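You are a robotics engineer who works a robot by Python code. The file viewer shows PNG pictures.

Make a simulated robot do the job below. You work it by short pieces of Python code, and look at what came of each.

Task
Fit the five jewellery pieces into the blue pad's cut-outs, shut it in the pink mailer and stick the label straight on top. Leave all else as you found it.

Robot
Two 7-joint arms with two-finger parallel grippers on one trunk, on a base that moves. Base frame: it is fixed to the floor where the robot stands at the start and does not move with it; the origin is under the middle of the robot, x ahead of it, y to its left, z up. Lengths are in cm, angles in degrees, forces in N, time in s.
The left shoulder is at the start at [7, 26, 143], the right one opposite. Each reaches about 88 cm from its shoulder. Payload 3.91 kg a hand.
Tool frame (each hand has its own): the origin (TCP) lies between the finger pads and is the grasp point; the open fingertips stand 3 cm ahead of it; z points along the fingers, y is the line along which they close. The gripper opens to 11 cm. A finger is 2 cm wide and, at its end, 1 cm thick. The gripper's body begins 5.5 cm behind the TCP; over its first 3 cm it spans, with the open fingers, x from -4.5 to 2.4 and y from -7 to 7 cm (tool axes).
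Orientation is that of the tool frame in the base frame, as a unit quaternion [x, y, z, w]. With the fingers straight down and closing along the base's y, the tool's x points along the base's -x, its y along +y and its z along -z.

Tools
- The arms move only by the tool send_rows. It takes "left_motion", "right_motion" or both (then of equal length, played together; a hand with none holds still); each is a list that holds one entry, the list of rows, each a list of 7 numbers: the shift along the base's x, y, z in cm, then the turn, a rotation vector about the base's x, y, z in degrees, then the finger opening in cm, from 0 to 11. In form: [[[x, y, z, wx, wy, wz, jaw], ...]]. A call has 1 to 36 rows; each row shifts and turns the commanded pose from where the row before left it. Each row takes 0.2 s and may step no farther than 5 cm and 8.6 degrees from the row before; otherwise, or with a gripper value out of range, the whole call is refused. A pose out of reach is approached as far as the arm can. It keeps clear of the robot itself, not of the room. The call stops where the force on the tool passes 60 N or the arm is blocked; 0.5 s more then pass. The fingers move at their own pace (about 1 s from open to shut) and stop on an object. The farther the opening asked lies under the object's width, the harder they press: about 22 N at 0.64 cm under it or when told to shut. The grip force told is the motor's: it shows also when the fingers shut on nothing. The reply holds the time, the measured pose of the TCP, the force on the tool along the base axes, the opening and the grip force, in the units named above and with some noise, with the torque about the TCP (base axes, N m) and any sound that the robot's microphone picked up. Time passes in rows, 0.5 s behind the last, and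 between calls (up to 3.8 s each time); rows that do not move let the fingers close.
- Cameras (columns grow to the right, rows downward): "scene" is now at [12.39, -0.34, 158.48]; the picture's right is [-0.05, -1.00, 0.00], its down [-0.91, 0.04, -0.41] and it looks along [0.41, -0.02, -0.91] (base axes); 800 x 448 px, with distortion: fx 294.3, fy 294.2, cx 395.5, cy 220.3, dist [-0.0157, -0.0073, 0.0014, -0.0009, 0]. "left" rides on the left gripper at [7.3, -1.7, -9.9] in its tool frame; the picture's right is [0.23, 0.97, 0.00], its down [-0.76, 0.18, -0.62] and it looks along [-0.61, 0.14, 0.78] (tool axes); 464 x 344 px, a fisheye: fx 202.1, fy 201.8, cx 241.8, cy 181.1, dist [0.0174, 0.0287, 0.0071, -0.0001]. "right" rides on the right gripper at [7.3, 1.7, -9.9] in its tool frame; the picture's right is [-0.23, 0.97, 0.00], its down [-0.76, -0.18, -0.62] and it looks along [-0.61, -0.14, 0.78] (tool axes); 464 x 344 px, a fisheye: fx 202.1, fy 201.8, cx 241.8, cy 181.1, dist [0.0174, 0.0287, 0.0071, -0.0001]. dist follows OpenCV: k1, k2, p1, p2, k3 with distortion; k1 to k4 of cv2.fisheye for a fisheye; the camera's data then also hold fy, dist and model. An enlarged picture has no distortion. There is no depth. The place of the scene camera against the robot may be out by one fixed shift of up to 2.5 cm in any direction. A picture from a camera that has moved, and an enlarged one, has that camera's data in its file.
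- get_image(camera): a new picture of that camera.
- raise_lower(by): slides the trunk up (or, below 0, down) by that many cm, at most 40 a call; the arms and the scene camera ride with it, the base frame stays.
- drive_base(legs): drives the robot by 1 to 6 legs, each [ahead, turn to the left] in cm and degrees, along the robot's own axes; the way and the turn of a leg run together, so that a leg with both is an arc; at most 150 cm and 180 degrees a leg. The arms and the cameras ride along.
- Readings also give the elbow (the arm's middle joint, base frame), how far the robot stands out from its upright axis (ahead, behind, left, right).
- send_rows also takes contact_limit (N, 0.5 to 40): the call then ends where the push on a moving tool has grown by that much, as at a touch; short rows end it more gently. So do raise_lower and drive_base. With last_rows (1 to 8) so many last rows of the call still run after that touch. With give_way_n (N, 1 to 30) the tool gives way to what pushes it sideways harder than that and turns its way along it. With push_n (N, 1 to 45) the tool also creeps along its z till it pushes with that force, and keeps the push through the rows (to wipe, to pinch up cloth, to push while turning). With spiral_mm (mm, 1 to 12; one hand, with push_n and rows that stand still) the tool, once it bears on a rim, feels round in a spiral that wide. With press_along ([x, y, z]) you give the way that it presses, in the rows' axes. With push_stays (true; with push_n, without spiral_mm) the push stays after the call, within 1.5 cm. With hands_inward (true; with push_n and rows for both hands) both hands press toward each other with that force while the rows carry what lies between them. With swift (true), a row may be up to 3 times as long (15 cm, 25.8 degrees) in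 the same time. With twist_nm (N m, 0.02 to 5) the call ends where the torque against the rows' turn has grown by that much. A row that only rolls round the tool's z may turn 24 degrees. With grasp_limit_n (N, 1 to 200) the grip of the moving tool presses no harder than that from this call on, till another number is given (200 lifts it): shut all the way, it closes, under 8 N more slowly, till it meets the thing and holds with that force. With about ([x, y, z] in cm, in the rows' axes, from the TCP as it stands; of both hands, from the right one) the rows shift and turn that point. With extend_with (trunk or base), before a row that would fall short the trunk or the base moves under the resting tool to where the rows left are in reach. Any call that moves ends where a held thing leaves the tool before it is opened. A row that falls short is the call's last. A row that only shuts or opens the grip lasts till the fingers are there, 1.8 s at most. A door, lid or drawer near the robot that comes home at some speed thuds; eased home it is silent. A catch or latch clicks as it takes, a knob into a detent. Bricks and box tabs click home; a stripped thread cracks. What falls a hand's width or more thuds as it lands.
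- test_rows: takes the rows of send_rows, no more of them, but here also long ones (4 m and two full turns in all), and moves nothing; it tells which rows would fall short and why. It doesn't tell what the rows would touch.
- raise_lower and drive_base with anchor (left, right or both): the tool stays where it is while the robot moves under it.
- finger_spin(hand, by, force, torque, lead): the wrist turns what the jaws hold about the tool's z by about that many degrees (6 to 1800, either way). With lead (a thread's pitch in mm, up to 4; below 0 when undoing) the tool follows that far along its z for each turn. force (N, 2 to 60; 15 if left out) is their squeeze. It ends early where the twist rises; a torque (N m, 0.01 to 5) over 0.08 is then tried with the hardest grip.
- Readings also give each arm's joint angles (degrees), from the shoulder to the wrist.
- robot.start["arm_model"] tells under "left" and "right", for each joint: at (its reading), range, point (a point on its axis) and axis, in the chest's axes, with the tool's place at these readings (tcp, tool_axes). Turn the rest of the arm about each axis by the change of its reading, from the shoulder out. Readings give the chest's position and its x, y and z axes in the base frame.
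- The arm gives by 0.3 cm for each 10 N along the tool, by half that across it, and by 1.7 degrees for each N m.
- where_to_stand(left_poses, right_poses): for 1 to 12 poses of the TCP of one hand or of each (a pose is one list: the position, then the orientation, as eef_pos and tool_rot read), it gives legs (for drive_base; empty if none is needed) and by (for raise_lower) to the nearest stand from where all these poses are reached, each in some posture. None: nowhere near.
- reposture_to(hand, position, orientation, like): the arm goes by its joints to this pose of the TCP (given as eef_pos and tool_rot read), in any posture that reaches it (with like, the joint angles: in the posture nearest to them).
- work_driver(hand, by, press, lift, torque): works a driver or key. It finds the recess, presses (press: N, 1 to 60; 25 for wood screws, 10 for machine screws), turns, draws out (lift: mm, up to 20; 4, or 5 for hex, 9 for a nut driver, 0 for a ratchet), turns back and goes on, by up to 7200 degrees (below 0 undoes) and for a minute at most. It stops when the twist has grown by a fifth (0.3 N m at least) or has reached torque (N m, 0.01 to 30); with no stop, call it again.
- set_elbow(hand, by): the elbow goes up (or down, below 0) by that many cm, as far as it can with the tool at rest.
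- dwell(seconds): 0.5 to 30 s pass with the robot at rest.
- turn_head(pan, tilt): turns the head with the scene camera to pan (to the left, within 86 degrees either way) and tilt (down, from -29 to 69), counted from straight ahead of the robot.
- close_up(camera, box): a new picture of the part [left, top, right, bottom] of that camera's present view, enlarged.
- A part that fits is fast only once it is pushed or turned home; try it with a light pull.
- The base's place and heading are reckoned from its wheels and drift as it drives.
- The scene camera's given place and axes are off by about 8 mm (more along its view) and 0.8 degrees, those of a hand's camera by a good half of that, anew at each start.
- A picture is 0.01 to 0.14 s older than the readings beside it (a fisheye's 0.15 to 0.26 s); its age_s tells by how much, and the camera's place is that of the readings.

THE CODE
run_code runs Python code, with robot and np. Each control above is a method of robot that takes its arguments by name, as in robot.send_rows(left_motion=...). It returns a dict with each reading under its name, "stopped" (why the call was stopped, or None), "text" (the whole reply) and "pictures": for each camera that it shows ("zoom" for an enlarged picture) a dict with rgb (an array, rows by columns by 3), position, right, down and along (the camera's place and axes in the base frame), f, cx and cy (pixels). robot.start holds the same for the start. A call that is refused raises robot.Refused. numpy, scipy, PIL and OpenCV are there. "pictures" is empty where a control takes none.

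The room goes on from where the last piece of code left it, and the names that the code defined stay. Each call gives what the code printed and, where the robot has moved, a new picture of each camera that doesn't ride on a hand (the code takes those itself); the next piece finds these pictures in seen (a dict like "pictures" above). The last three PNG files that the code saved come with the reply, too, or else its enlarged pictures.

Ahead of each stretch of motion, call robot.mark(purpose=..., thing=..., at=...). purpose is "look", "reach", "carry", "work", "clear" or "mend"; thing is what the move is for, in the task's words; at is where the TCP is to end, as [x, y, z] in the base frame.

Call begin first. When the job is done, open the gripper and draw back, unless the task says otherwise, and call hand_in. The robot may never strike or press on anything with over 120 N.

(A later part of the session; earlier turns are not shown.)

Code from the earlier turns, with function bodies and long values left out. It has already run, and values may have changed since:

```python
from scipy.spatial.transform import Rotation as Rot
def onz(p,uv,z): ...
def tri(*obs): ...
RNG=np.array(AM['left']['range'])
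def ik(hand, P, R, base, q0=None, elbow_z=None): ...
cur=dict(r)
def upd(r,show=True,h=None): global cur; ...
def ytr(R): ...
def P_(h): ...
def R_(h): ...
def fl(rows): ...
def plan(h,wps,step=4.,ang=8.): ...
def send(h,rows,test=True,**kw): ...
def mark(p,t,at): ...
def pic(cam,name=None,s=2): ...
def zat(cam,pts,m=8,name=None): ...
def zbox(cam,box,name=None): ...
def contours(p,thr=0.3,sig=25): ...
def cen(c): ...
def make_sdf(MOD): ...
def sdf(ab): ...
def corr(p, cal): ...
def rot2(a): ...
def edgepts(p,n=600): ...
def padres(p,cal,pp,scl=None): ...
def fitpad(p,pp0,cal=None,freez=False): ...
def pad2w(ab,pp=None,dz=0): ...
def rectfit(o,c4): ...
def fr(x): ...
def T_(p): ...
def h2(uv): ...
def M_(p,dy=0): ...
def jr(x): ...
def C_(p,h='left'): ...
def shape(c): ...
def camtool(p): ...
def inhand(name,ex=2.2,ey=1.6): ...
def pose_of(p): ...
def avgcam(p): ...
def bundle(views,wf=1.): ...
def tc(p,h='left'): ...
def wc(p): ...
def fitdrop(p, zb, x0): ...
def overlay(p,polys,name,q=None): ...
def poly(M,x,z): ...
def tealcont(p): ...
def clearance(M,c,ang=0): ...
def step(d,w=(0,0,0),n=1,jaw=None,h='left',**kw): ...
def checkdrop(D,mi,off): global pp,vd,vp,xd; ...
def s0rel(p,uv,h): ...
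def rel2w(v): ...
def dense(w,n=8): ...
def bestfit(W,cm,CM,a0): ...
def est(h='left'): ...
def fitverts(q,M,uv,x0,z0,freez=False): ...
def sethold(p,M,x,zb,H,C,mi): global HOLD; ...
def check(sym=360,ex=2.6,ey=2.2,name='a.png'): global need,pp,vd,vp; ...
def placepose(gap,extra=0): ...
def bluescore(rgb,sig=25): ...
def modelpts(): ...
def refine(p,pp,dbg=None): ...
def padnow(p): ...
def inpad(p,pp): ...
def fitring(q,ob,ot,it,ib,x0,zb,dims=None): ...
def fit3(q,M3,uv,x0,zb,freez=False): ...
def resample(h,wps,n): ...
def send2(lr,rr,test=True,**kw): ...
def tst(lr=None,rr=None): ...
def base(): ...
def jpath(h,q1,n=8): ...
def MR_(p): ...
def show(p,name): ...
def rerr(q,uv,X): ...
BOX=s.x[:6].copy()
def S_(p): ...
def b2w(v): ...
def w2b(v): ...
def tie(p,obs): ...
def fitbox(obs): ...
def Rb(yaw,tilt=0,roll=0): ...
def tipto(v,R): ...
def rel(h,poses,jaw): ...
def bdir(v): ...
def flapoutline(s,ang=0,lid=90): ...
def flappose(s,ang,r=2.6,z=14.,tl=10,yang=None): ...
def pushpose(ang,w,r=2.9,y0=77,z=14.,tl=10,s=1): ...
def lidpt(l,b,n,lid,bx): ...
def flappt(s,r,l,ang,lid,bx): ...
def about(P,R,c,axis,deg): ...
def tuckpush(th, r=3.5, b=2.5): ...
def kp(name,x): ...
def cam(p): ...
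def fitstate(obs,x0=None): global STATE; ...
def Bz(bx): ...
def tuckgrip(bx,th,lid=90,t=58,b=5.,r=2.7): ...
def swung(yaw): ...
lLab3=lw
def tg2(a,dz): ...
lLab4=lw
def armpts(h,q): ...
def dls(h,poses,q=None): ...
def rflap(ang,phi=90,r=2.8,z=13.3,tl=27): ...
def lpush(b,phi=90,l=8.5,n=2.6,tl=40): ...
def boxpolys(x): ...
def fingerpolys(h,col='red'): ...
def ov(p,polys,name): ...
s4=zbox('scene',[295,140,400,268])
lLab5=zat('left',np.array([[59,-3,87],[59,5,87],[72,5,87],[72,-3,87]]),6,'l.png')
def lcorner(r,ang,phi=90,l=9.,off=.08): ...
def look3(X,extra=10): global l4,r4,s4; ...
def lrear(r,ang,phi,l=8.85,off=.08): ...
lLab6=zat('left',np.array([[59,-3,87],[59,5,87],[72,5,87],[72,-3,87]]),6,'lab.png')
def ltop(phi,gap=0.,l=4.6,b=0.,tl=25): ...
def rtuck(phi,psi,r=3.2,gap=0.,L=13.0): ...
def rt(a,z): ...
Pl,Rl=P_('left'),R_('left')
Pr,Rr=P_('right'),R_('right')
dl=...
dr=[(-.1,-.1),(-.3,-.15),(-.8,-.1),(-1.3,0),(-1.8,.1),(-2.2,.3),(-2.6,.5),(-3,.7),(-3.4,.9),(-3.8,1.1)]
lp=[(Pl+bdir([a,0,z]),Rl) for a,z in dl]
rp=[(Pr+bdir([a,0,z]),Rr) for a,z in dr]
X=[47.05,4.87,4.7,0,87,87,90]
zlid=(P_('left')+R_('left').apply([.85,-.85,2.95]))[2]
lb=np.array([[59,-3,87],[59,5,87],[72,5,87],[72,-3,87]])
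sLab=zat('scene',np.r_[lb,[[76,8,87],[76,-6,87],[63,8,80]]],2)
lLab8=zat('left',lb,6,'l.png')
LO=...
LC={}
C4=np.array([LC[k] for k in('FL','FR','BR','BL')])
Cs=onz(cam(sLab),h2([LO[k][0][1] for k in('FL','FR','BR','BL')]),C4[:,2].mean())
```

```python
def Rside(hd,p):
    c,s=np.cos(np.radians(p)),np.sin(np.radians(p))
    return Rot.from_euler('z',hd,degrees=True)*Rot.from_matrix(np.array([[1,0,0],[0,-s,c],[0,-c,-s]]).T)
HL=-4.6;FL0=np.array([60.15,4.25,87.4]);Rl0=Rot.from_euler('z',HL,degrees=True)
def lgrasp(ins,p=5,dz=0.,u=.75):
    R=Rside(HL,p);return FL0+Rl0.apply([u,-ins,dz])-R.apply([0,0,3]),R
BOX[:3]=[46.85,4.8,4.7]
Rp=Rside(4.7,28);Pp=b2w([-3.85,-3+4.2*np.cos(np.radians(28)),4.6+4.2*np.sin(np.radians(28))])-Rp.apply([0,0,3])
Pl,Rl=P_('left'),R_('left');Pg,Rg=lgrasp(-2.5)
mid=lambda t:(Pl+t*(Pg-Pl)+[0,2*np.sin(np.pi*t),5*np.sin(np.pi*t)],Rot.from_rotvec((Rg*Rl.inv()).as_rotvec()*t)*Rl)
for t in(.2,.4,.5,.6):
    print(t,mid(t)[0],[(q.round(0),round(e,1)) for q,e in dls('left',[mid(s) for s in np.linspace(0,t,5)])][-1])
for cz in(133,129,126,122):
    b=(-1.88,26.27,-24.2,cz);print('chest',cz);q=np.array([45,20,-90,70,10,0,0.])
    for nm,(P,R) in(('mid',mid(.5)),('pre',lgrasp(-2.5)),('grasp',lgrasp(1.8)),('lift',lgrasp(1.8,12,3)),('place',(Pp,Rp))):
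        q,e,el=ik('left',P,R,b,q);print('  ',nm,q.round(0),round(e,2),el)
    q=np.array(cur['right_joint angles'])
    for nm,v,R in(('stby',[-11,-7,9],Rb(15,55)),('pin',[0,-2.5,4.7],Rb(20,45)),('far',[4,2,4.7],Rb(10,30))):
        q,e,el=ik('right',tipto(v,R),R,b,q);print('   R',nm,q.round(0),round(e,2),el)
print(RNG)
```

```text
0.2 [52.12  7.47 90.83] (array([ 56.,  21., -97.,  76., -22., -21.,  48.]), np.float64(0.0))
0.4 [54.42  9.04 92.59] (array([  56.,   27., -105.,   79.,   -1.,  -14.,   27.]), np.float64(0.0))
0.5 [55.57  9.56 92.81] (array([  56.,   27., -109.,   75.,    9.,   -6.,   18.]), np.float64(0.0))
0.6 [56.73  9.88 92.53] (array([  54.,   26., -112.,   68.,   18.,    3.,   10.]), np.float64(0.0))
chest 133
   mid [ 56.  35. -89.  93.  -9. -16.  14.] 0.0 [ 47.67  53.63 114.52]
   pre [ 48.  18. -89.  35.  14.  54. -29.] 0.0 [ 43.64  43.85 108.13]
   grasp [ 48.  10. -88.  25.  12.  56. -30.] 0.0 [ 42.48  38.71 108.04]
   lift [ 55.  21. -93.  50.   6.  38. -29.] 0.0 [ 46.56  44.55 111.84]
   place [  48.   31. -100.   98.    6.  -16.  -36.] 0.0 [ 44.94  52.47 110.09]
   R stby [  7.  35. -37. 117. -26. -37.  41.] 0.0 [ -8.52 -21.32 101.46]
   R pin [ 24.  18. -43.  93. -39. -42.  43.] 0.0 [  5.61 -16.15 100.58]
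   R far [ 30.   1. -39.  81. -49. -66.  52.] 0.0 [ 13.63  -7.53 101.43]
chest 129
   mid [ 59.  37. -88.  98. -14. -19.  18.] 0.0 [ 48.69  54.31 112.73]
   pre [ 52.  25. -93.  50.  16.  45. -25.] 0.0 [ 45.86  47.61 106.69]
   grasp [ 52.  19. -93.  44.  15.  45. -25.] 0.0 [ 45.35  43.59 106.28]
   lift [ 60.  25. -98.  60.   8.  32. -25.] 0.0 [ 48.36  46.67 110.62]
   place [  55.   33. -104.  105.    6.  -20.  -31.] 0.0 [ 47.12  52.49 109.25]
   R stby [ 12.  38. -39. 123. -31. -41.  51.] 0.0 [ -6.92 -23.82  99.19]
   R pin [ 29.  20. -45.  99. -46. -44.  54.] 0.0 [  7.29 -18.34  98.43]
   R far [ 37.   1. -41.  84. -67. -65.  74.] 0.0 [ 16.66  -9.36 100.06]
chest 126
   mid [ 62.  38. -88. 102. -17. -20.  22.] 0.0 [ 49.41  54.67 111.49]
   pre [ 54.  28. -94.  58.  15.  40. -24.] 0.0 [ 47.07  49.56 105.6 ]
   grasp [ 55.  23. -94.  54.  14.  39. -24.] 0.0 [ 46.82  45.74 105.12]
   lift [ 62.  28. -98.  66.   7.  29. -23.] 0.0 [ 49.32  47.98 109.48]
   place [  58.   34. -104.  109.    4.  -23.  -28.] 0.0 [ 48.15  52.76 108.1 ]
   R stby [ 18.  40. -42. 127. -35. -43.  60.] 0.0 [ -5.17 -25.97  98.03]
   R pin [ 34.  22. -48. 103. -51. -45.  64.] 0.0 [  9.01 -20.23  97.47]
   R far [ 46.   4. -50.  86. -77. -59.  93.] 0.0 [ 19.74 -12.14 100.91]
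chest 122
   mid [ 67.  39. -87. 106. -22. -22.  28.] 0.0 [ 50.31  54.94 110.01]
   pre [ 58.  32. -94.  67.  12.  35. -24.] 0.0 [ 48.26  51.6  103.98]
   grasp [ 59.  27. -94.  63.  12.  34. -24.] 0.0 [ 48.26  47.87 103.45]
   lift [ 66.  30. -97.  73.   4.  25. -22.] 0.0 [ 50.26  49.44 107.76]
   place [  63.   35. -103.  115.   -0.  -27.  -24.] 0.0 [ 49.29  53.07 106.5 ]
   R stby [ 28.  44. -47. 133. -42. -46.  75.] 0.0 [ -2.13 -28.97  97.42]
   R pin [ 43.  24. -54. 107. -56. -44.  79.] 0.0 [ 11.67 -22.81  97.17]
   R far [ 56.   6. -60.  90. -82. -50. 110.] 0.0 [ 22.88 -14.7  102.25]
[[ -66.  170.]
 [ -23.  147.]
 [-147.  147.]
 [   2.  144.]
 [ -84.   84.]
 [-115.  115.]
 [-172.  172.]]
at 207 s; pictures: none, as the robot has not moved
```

```python
Pl,Rl=P_('left'),R_('left')
lp=[(Pl+[0,0,.6],Rl)]+[mid(t) for t in np.linspace(.06,.5,8)]
Rs=Rb(15,55);Ps=tipto([-10.5,-6,9],Rs)
lr=rel('left',lp,0)
for r in lr[2:]: r[6]=2.2
rr=resample('right',[(Ps,Rs,0)],len(lr))
mark('reach','label',lgrasp(-2.5)[0])
send2(lr,rr)
upd(robot.raise_lower(by=-12,anchor='both'))
look3(X)
```

```text
left pos [55.38, 9.68, 92.62] ytr [-142.1   31.1   50.7] F [-0.1, 0.4, -0.4] w 2.2 gf 0.0 q [53.9, 27.6, -104.3, 75.5, 6.0, -6.5, 14.9] elb [46.19, 49.46, 121.49]
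right pos [34.57, -3.09, 90.74] ytr [19.7 55.  -0.1] F [-0.2, -0.4, 0.2] w 2.02 gf 0.1 q [2.2, 27.3, -37.4, 99.4, -17.2, -24.7, 24.5] elb [-9.01, -16.12, 108.32]
 t 209.5 base [-1.88, 26.27, -24.2] chest [-2.03, 26.3, 142.89] stopped None
   left joints allow a turn about the tool's z of : [210.0, -240.0]
   right joints allow a turn about the tool's z of : [180.0, -220.0]
left pos [55.48, 9.56, 92.67] ytr [-142.    31.1   50.6] F [0.1, -0.3, 0.1] w 2.2 gf 0.1 q [65.7, 35.2, -102.4, 95.8, -4.2, -17.3, 22.4] elb [49.47, 53.04, 116.91]
right pos [34.49, -2.95, 90.81] ytr [19.6 54.8 -0.1] F [-1.0, -0.7, 0.3] w 0.0 gf 13.6 q [8.4, 33.2, -35.5, 120.2, -30.7, -41.0, 45.0] elb [-7.55, -20.72, 99.15]
 t 211.8 base [-1.88, 26.27, -24.2] chest [-2.05, 26.22, 130.87] stopped None
at 212 s; pictures: scene, s.png, r.png, l.png
```

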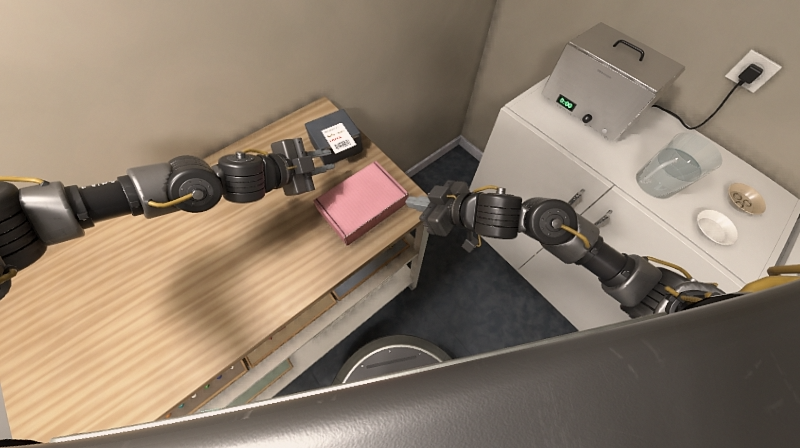

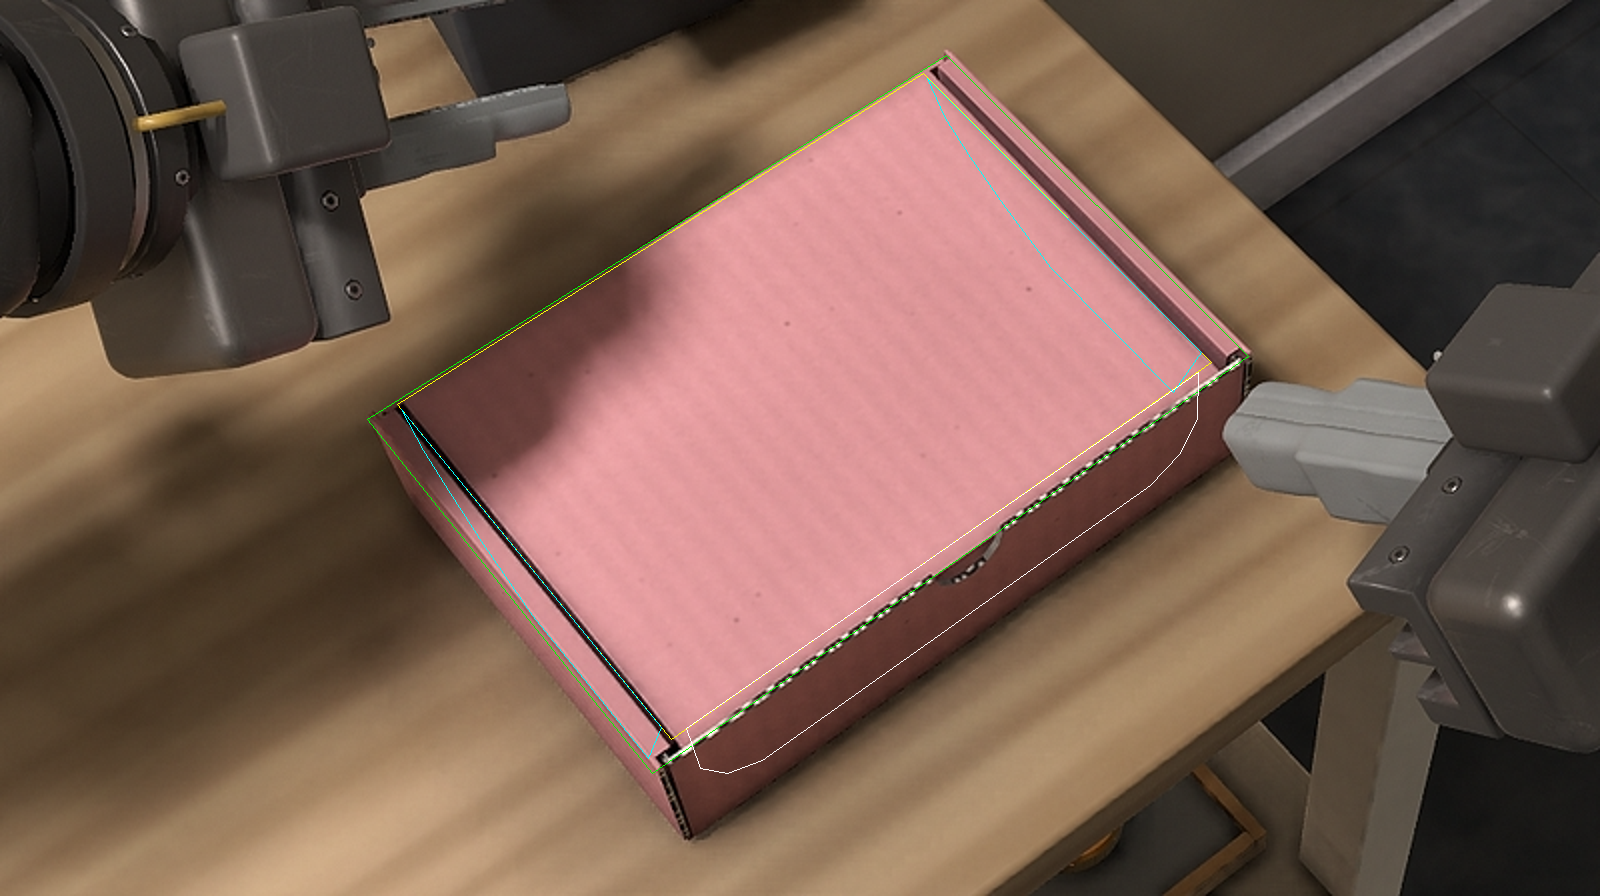

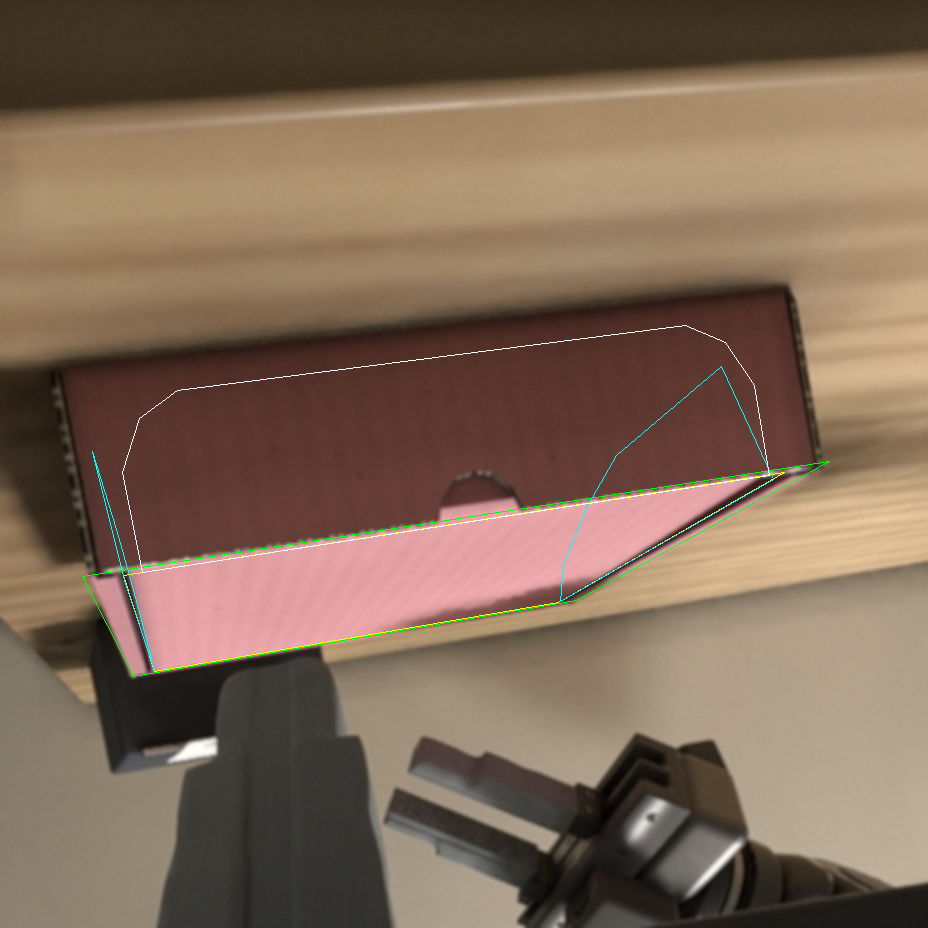

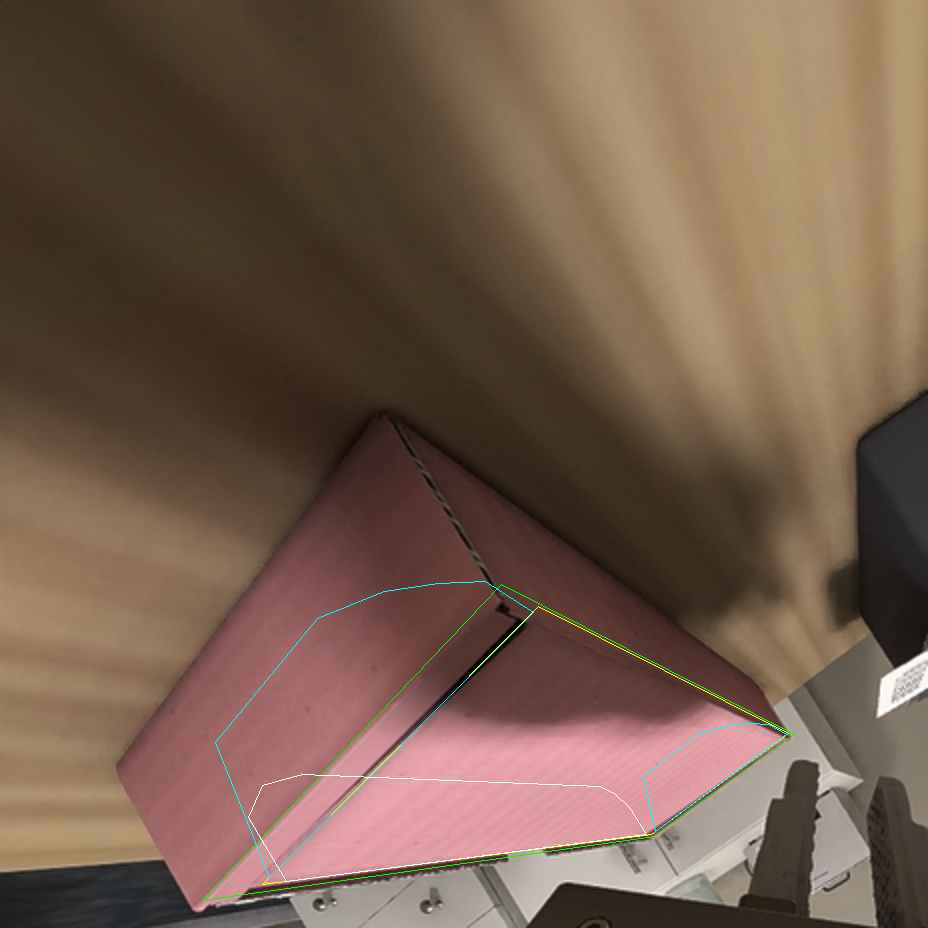

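```python
sClosed=s4
import itertools
def gridbox(x,y,z,n=7): return np.array(list(itertools.product(np.linspace(*x,n),np.linspace(*y,n),np.linspace(*z,n))))
BODY=np.r_[gridbox((-2.6,2.6),(-6,6),(-11,-5.5)),gridbox((-5.2,-2),(-2,2),(-9.5,-5.5),3),gridbox((-4.5,4.5),(-4.5,4.5),(-26,-12),4)]
CAMB={h:gridbox((5.2,10.5),(s*1.7-2.2,s*1.7+2.2),(-13.5,-8.3),4) for h,s in(('left',-1),('right',1))}
def dbox(Xp,c,hd,half,ztop):
    v=np.c_[(Xp[:,:2]-c)@rot2(hd),Xp[:,2]];d=np.c_[np.abs(v[:,:2])-half,v[:,2]-ztop]
    return (np.linalg.norm(np.maximum(d,0),axis=1)+np.minimum(d.max(1),0)).min()
def clr(h,P,R):
    Xp=P+R.apply(np.r_[BODY,CAMB[h]])
    return np.array([dbox(Xp,BOX[:2],BOX[2],[6.8,9.8],84.8),dbox(Xp,[69.2,.4],-4.6,[5.7,6.2],87.4),dbox(Xp,[62,40],2,[27.7,50],80)])
Pl,Rl=P_('left'),R_('left');Pg,Rg=lgrasp(-1.5)
lp=[(Pl+t*(Pg-Pl)+[0,.6*np.sin(np.pi*t),.9*np.sin(np.pi*t)],Rot.from_rotvec((Rg*Rl.inv()).as_rotvec()*t)*Rl) for t in np.linspace(0,1,9)[1:]]
for P,R in lp: print(P,clr('left',P,R))
print('grasp',clr('left',*lgrasp(2)),'place',clr('left',Pp,Rp))
assert min(clr('left',P,R).min() for P,R in lp)>1
mark('reach','label',lgrasp(1.8)[0])
send('left',rel('left',lp,2.2)+[[0,0,0,0,0,0,2.2]])
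def labpoly(): return [(FL0+Rl0.apply([[0,0,0],[0,-6.05,0],[9.2,-6.05,0],[9.2,0,0]]),'lime')]
def looklab():
    global s5,l5,r5
    tp=P_('left')+R_('left').apply([[2,3,3],[-2,-3,-2],[2,-3,-2],[-2,3,3]]);pts=np.r_[labpoly()[0][0],tp]
    s5=zat('scene',pts,5);ov(s5,labpoly()+fingerpolys('left'),'s.png')
    l5=zat('left',pts,8);ov(l5,labpoly()+fingerpolys('left'),'l.png')
    r5=zat('right',pts,8);ov(r5,labpoly()+fingerpolys('left'),'r.png')
looklab()
```

```text
[56.2   9.68 92.39] [ 5.03 12.58  8.49]
[56.92  9.76 92.05] [ 4.57 11.98  7.87]
[57.65  9.78 91.62] [ 4.08 11.19  7.28]
[58.37  9.71 91.07] [ 3.36 10.34  6.49]
[59.09  9.55 90.37] [2.64 9.43 5.42]
[59.81  9.31 89.55] [3.25 8.5  4.32]
[60.54  9.01 88.63] [3.91 7.63 3.22]
[61.26  8.66 87.66] [3.9  6.92 2.16]
grasp [3.37 3.47 2.16] place [ 1.32 15.17  5.26]
left pos [61.14, 8.59, 87.72] ytr [175.   -0.1  85.1] F [-0.1, -0.1, -1.1] w 2.2 gf 0.1 q [50.9, 18.2, -99.0, 37.5, 26.7, 49.5, -16.1] elb [44.54, 43.6, 107.22]
 t 214.0 base [-1.88, 26.27, -24.2] chest [-2.08, 26.26, 130.91] stopped None
   left joints allow a turn about the tool's z of : [180.0, -260.0]
at 214 s; pictures: scene, s.png, l.png, r.png
```

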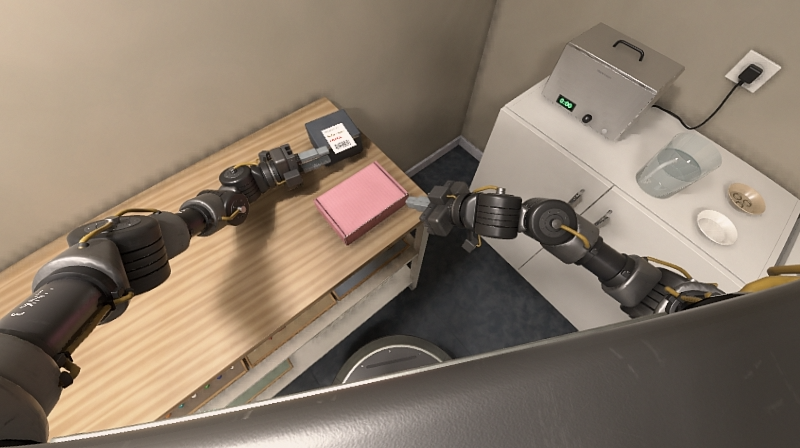

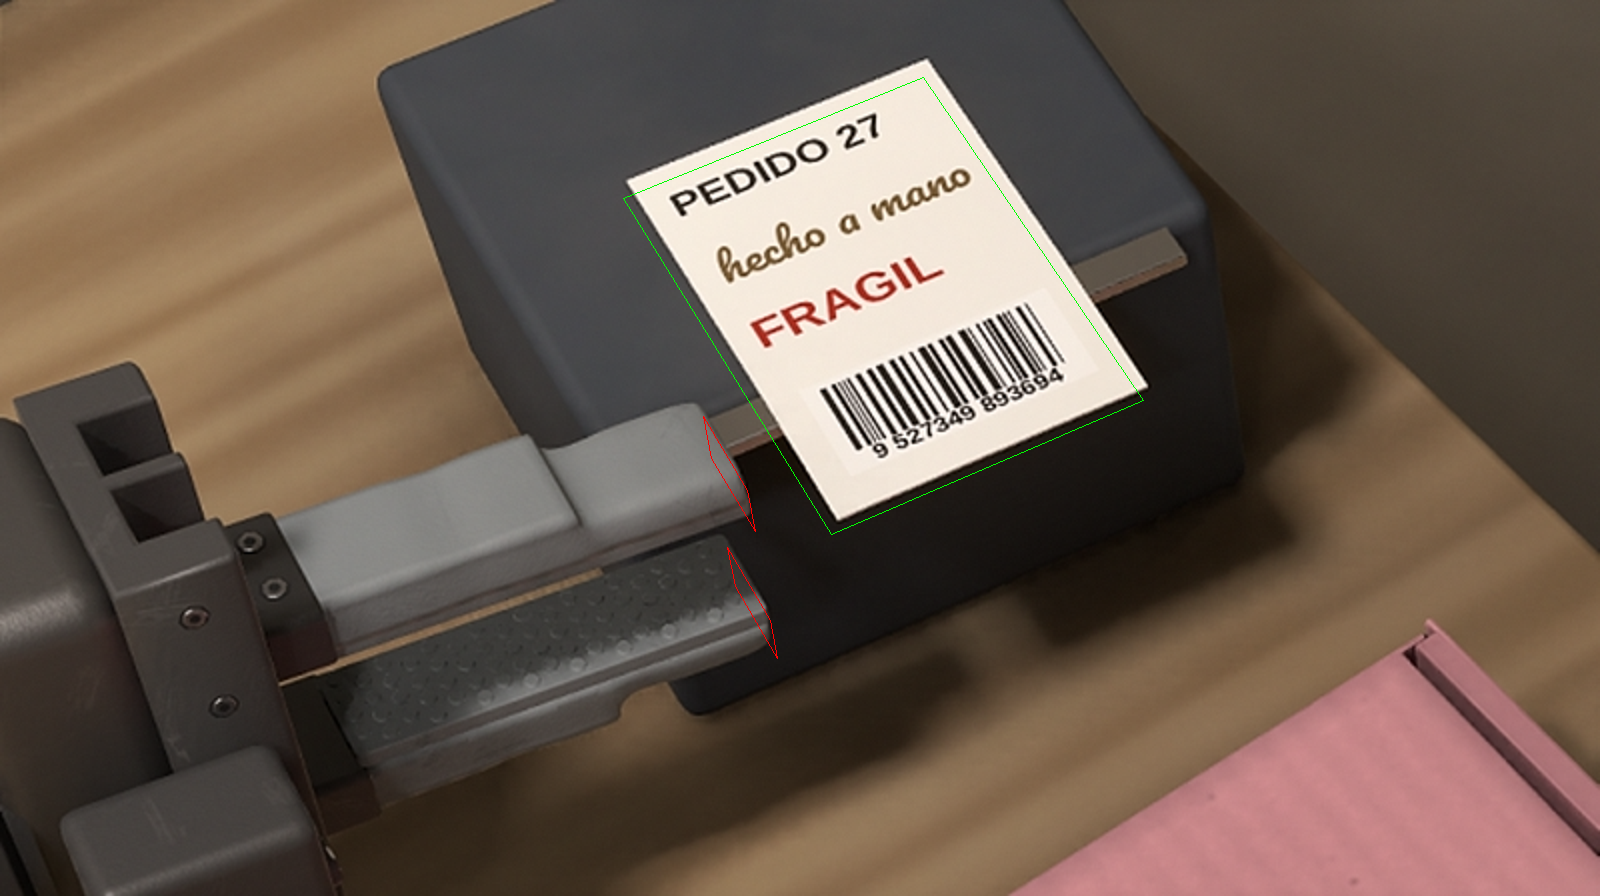

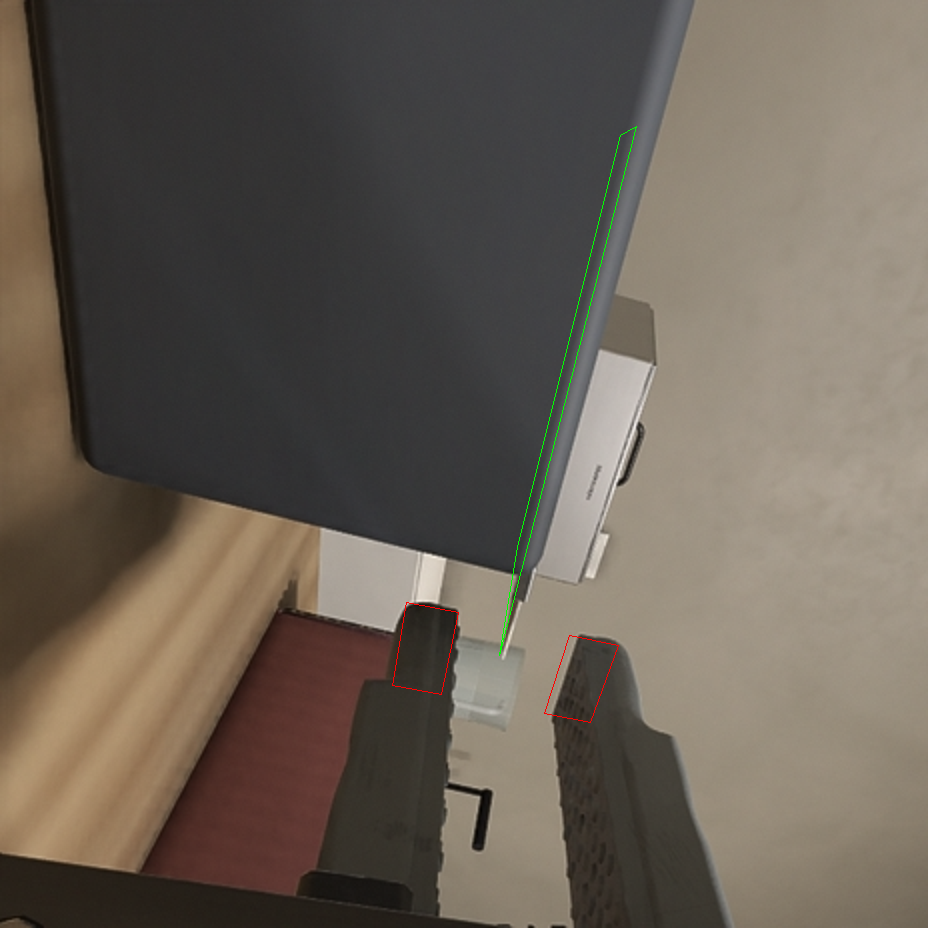

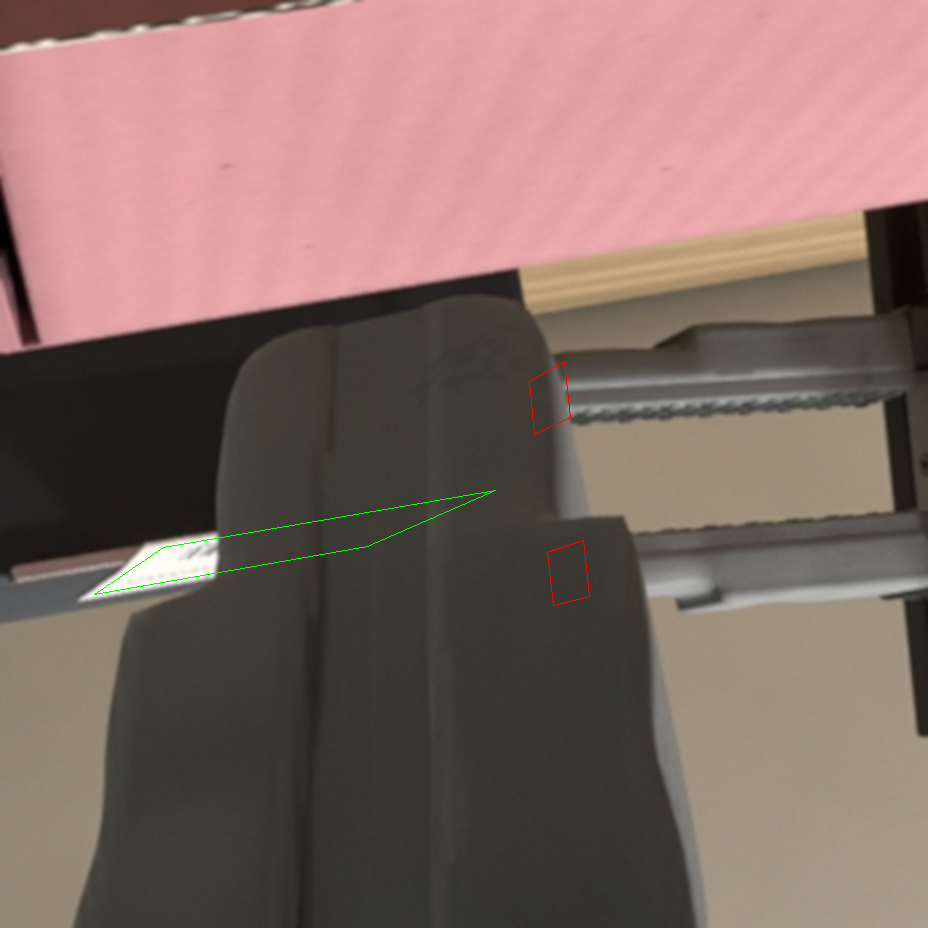

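```python
Pg,Rg=lgrasp(2.1,4,.3,.85)
mark('reach','label',Pg)
rows=plan('left',[(Pg,Rg,2.2,1.3)])+[[0,0,0,0,0,0,2.2],[0,0,0,0,0,0,0],[0]*7]
send('left',rows,grasp_limit_n=200);print(cur['left_torque']);looklab()
```

```text
left pos [61.03, 5.21, 87.94] ytr [175.5  -0.2  85.8] F [-0.3, 0.5, 0.2] w 0.01 gf 22.3 q [50.5, 12.4, -96.3, 30.7, 24.7, 50.9, -17.2] elb [43.17, 40.12, 106.67]
 t 216.0 base [-1.88, 26.27, -24.2] chest [-2.08, 26.24, 130.91] stopped None
   left_mean force : [-0.24, 0.17, 0.07]
   right_mean force : [-0.02, 0.04, -0.18]
   left joints allow a turn about the tool's z of : [170.0, -250.0]
[-0.02, -0.02, 0.01]
at 216 s; pictures: scene, s.png, l.png, r.png
```

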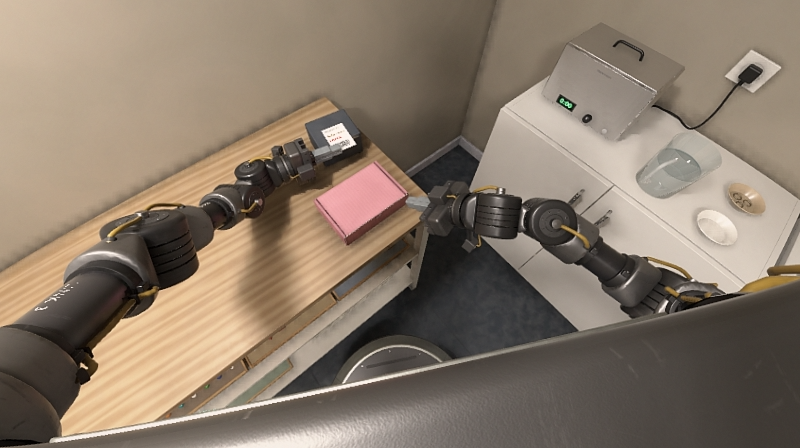

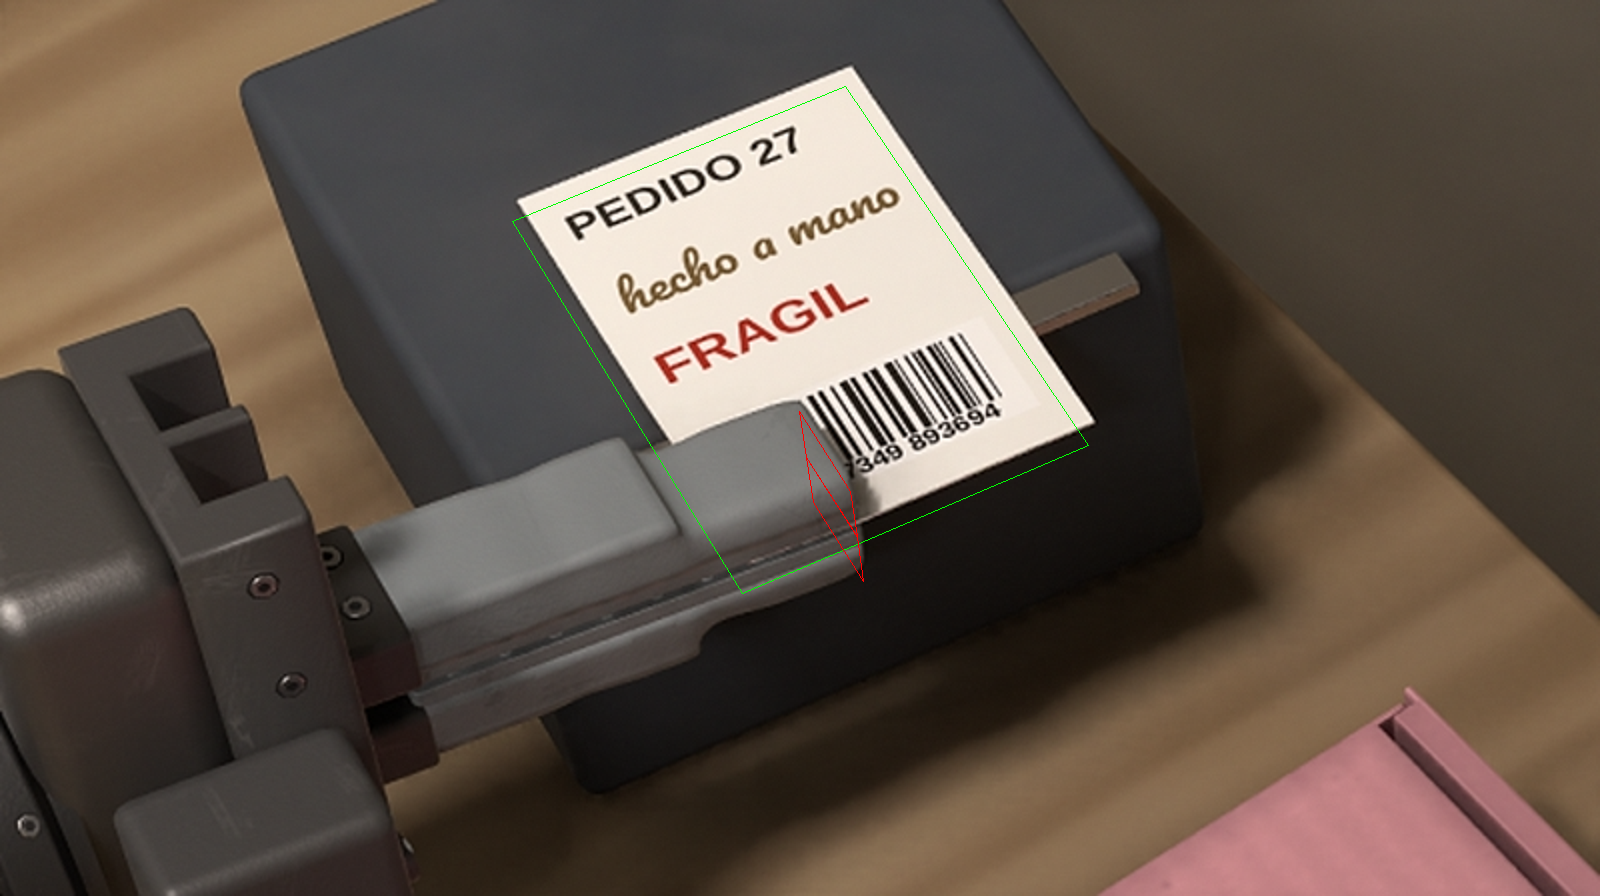

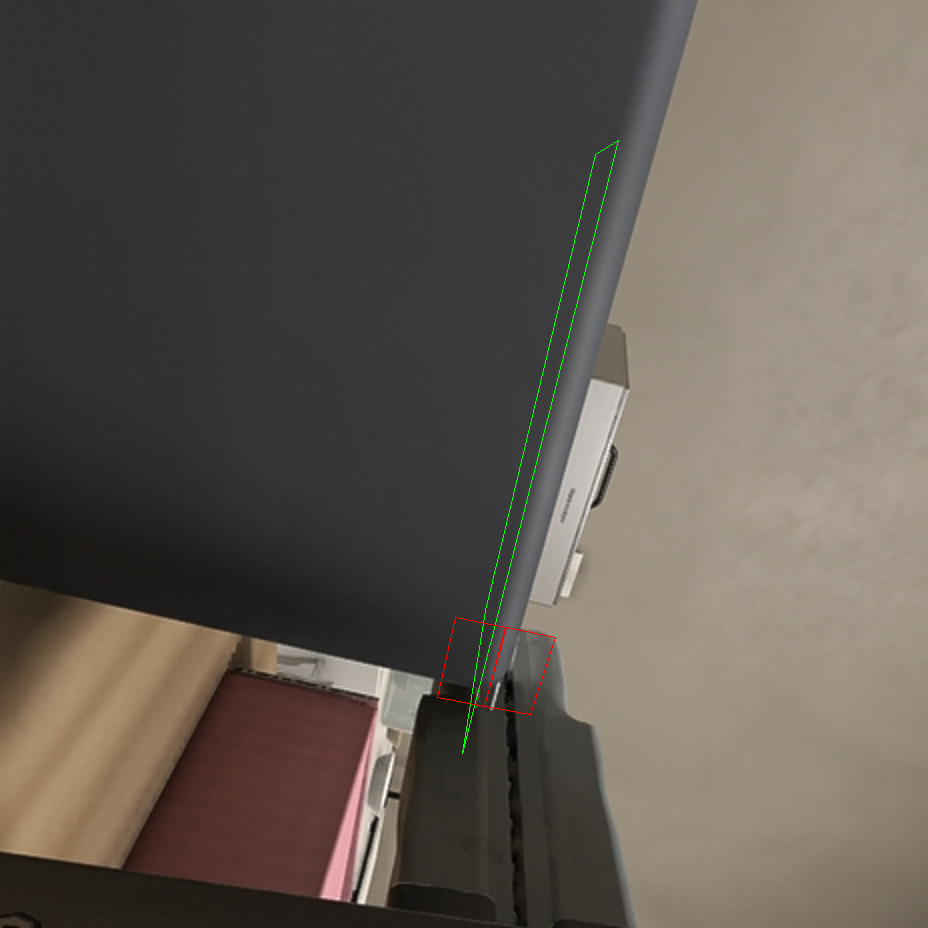

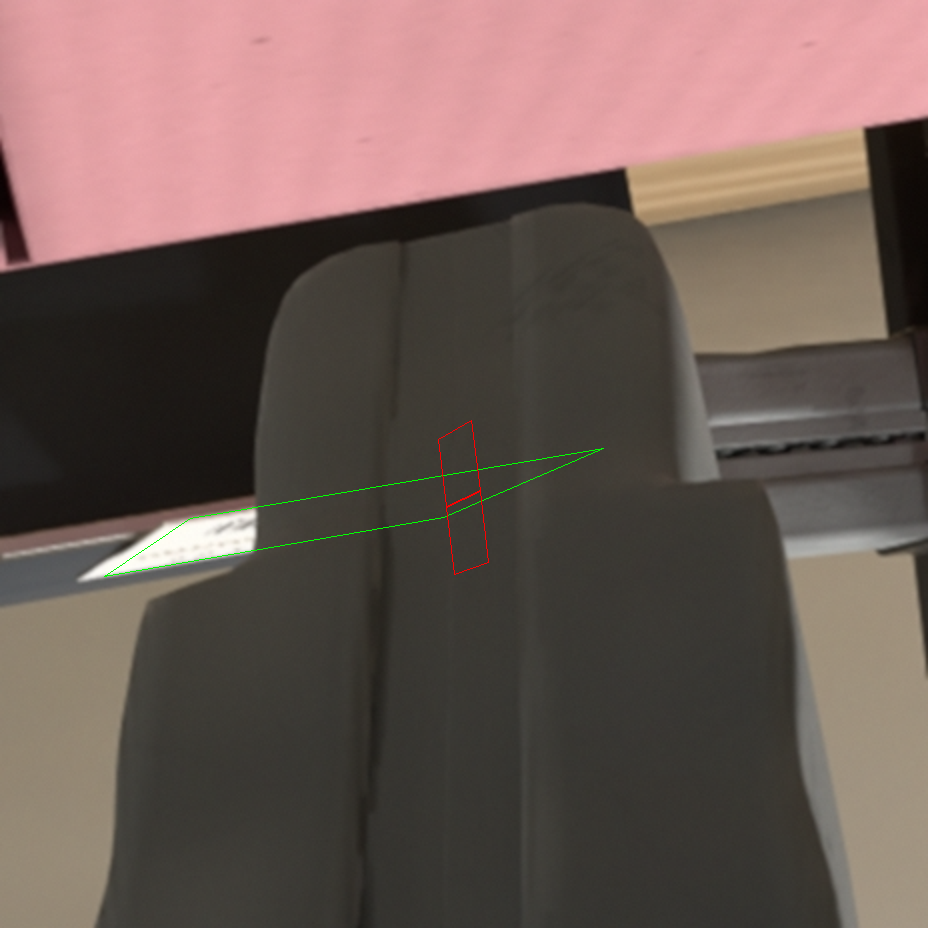

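```python
Pl,Rl=P_('left'),R_('left')
mark('carry','label',Pp)
lp=[(Pl+[0,0,.5],Rside(HL,4)),(Pl+[0,0,1.1],Rside(HL,4)),(Pl+[0,0,1.8],Rside(HL,4)),(Pl+[-.3,0,2.6],Rside(HL,5)),(Pl+[-.9,0,3.4],Rside(HL,7)),(Pl+[-1.8,0,4.2],Rside(HL,9))]
send('left',rel('left',lp,0),contact_limit=6);print(cur['left_torque']);looklab()
```

```text
left pos [59.34, 5.2, 92.17] ytr [175.6   0.4  81.3] F [0.6, 0.7, -0.6] w 0.01 gf 21.6 q [60.4, 22.9, -109.3, 57.9, 24.9, 31.3, -14.3] elb [47.87, 45.55, 111.99]
 t 218.4 base [-1.88, 26.27, -24.2] chest [-2.08, 26.25, 130.82] stopped None
   left joints allow a turn about the tool's z of : [180.0, -290.0]
[0.03, -0.01, 0.02]
at 218 s; pictures: scene, s.png, l.png, r.png
```

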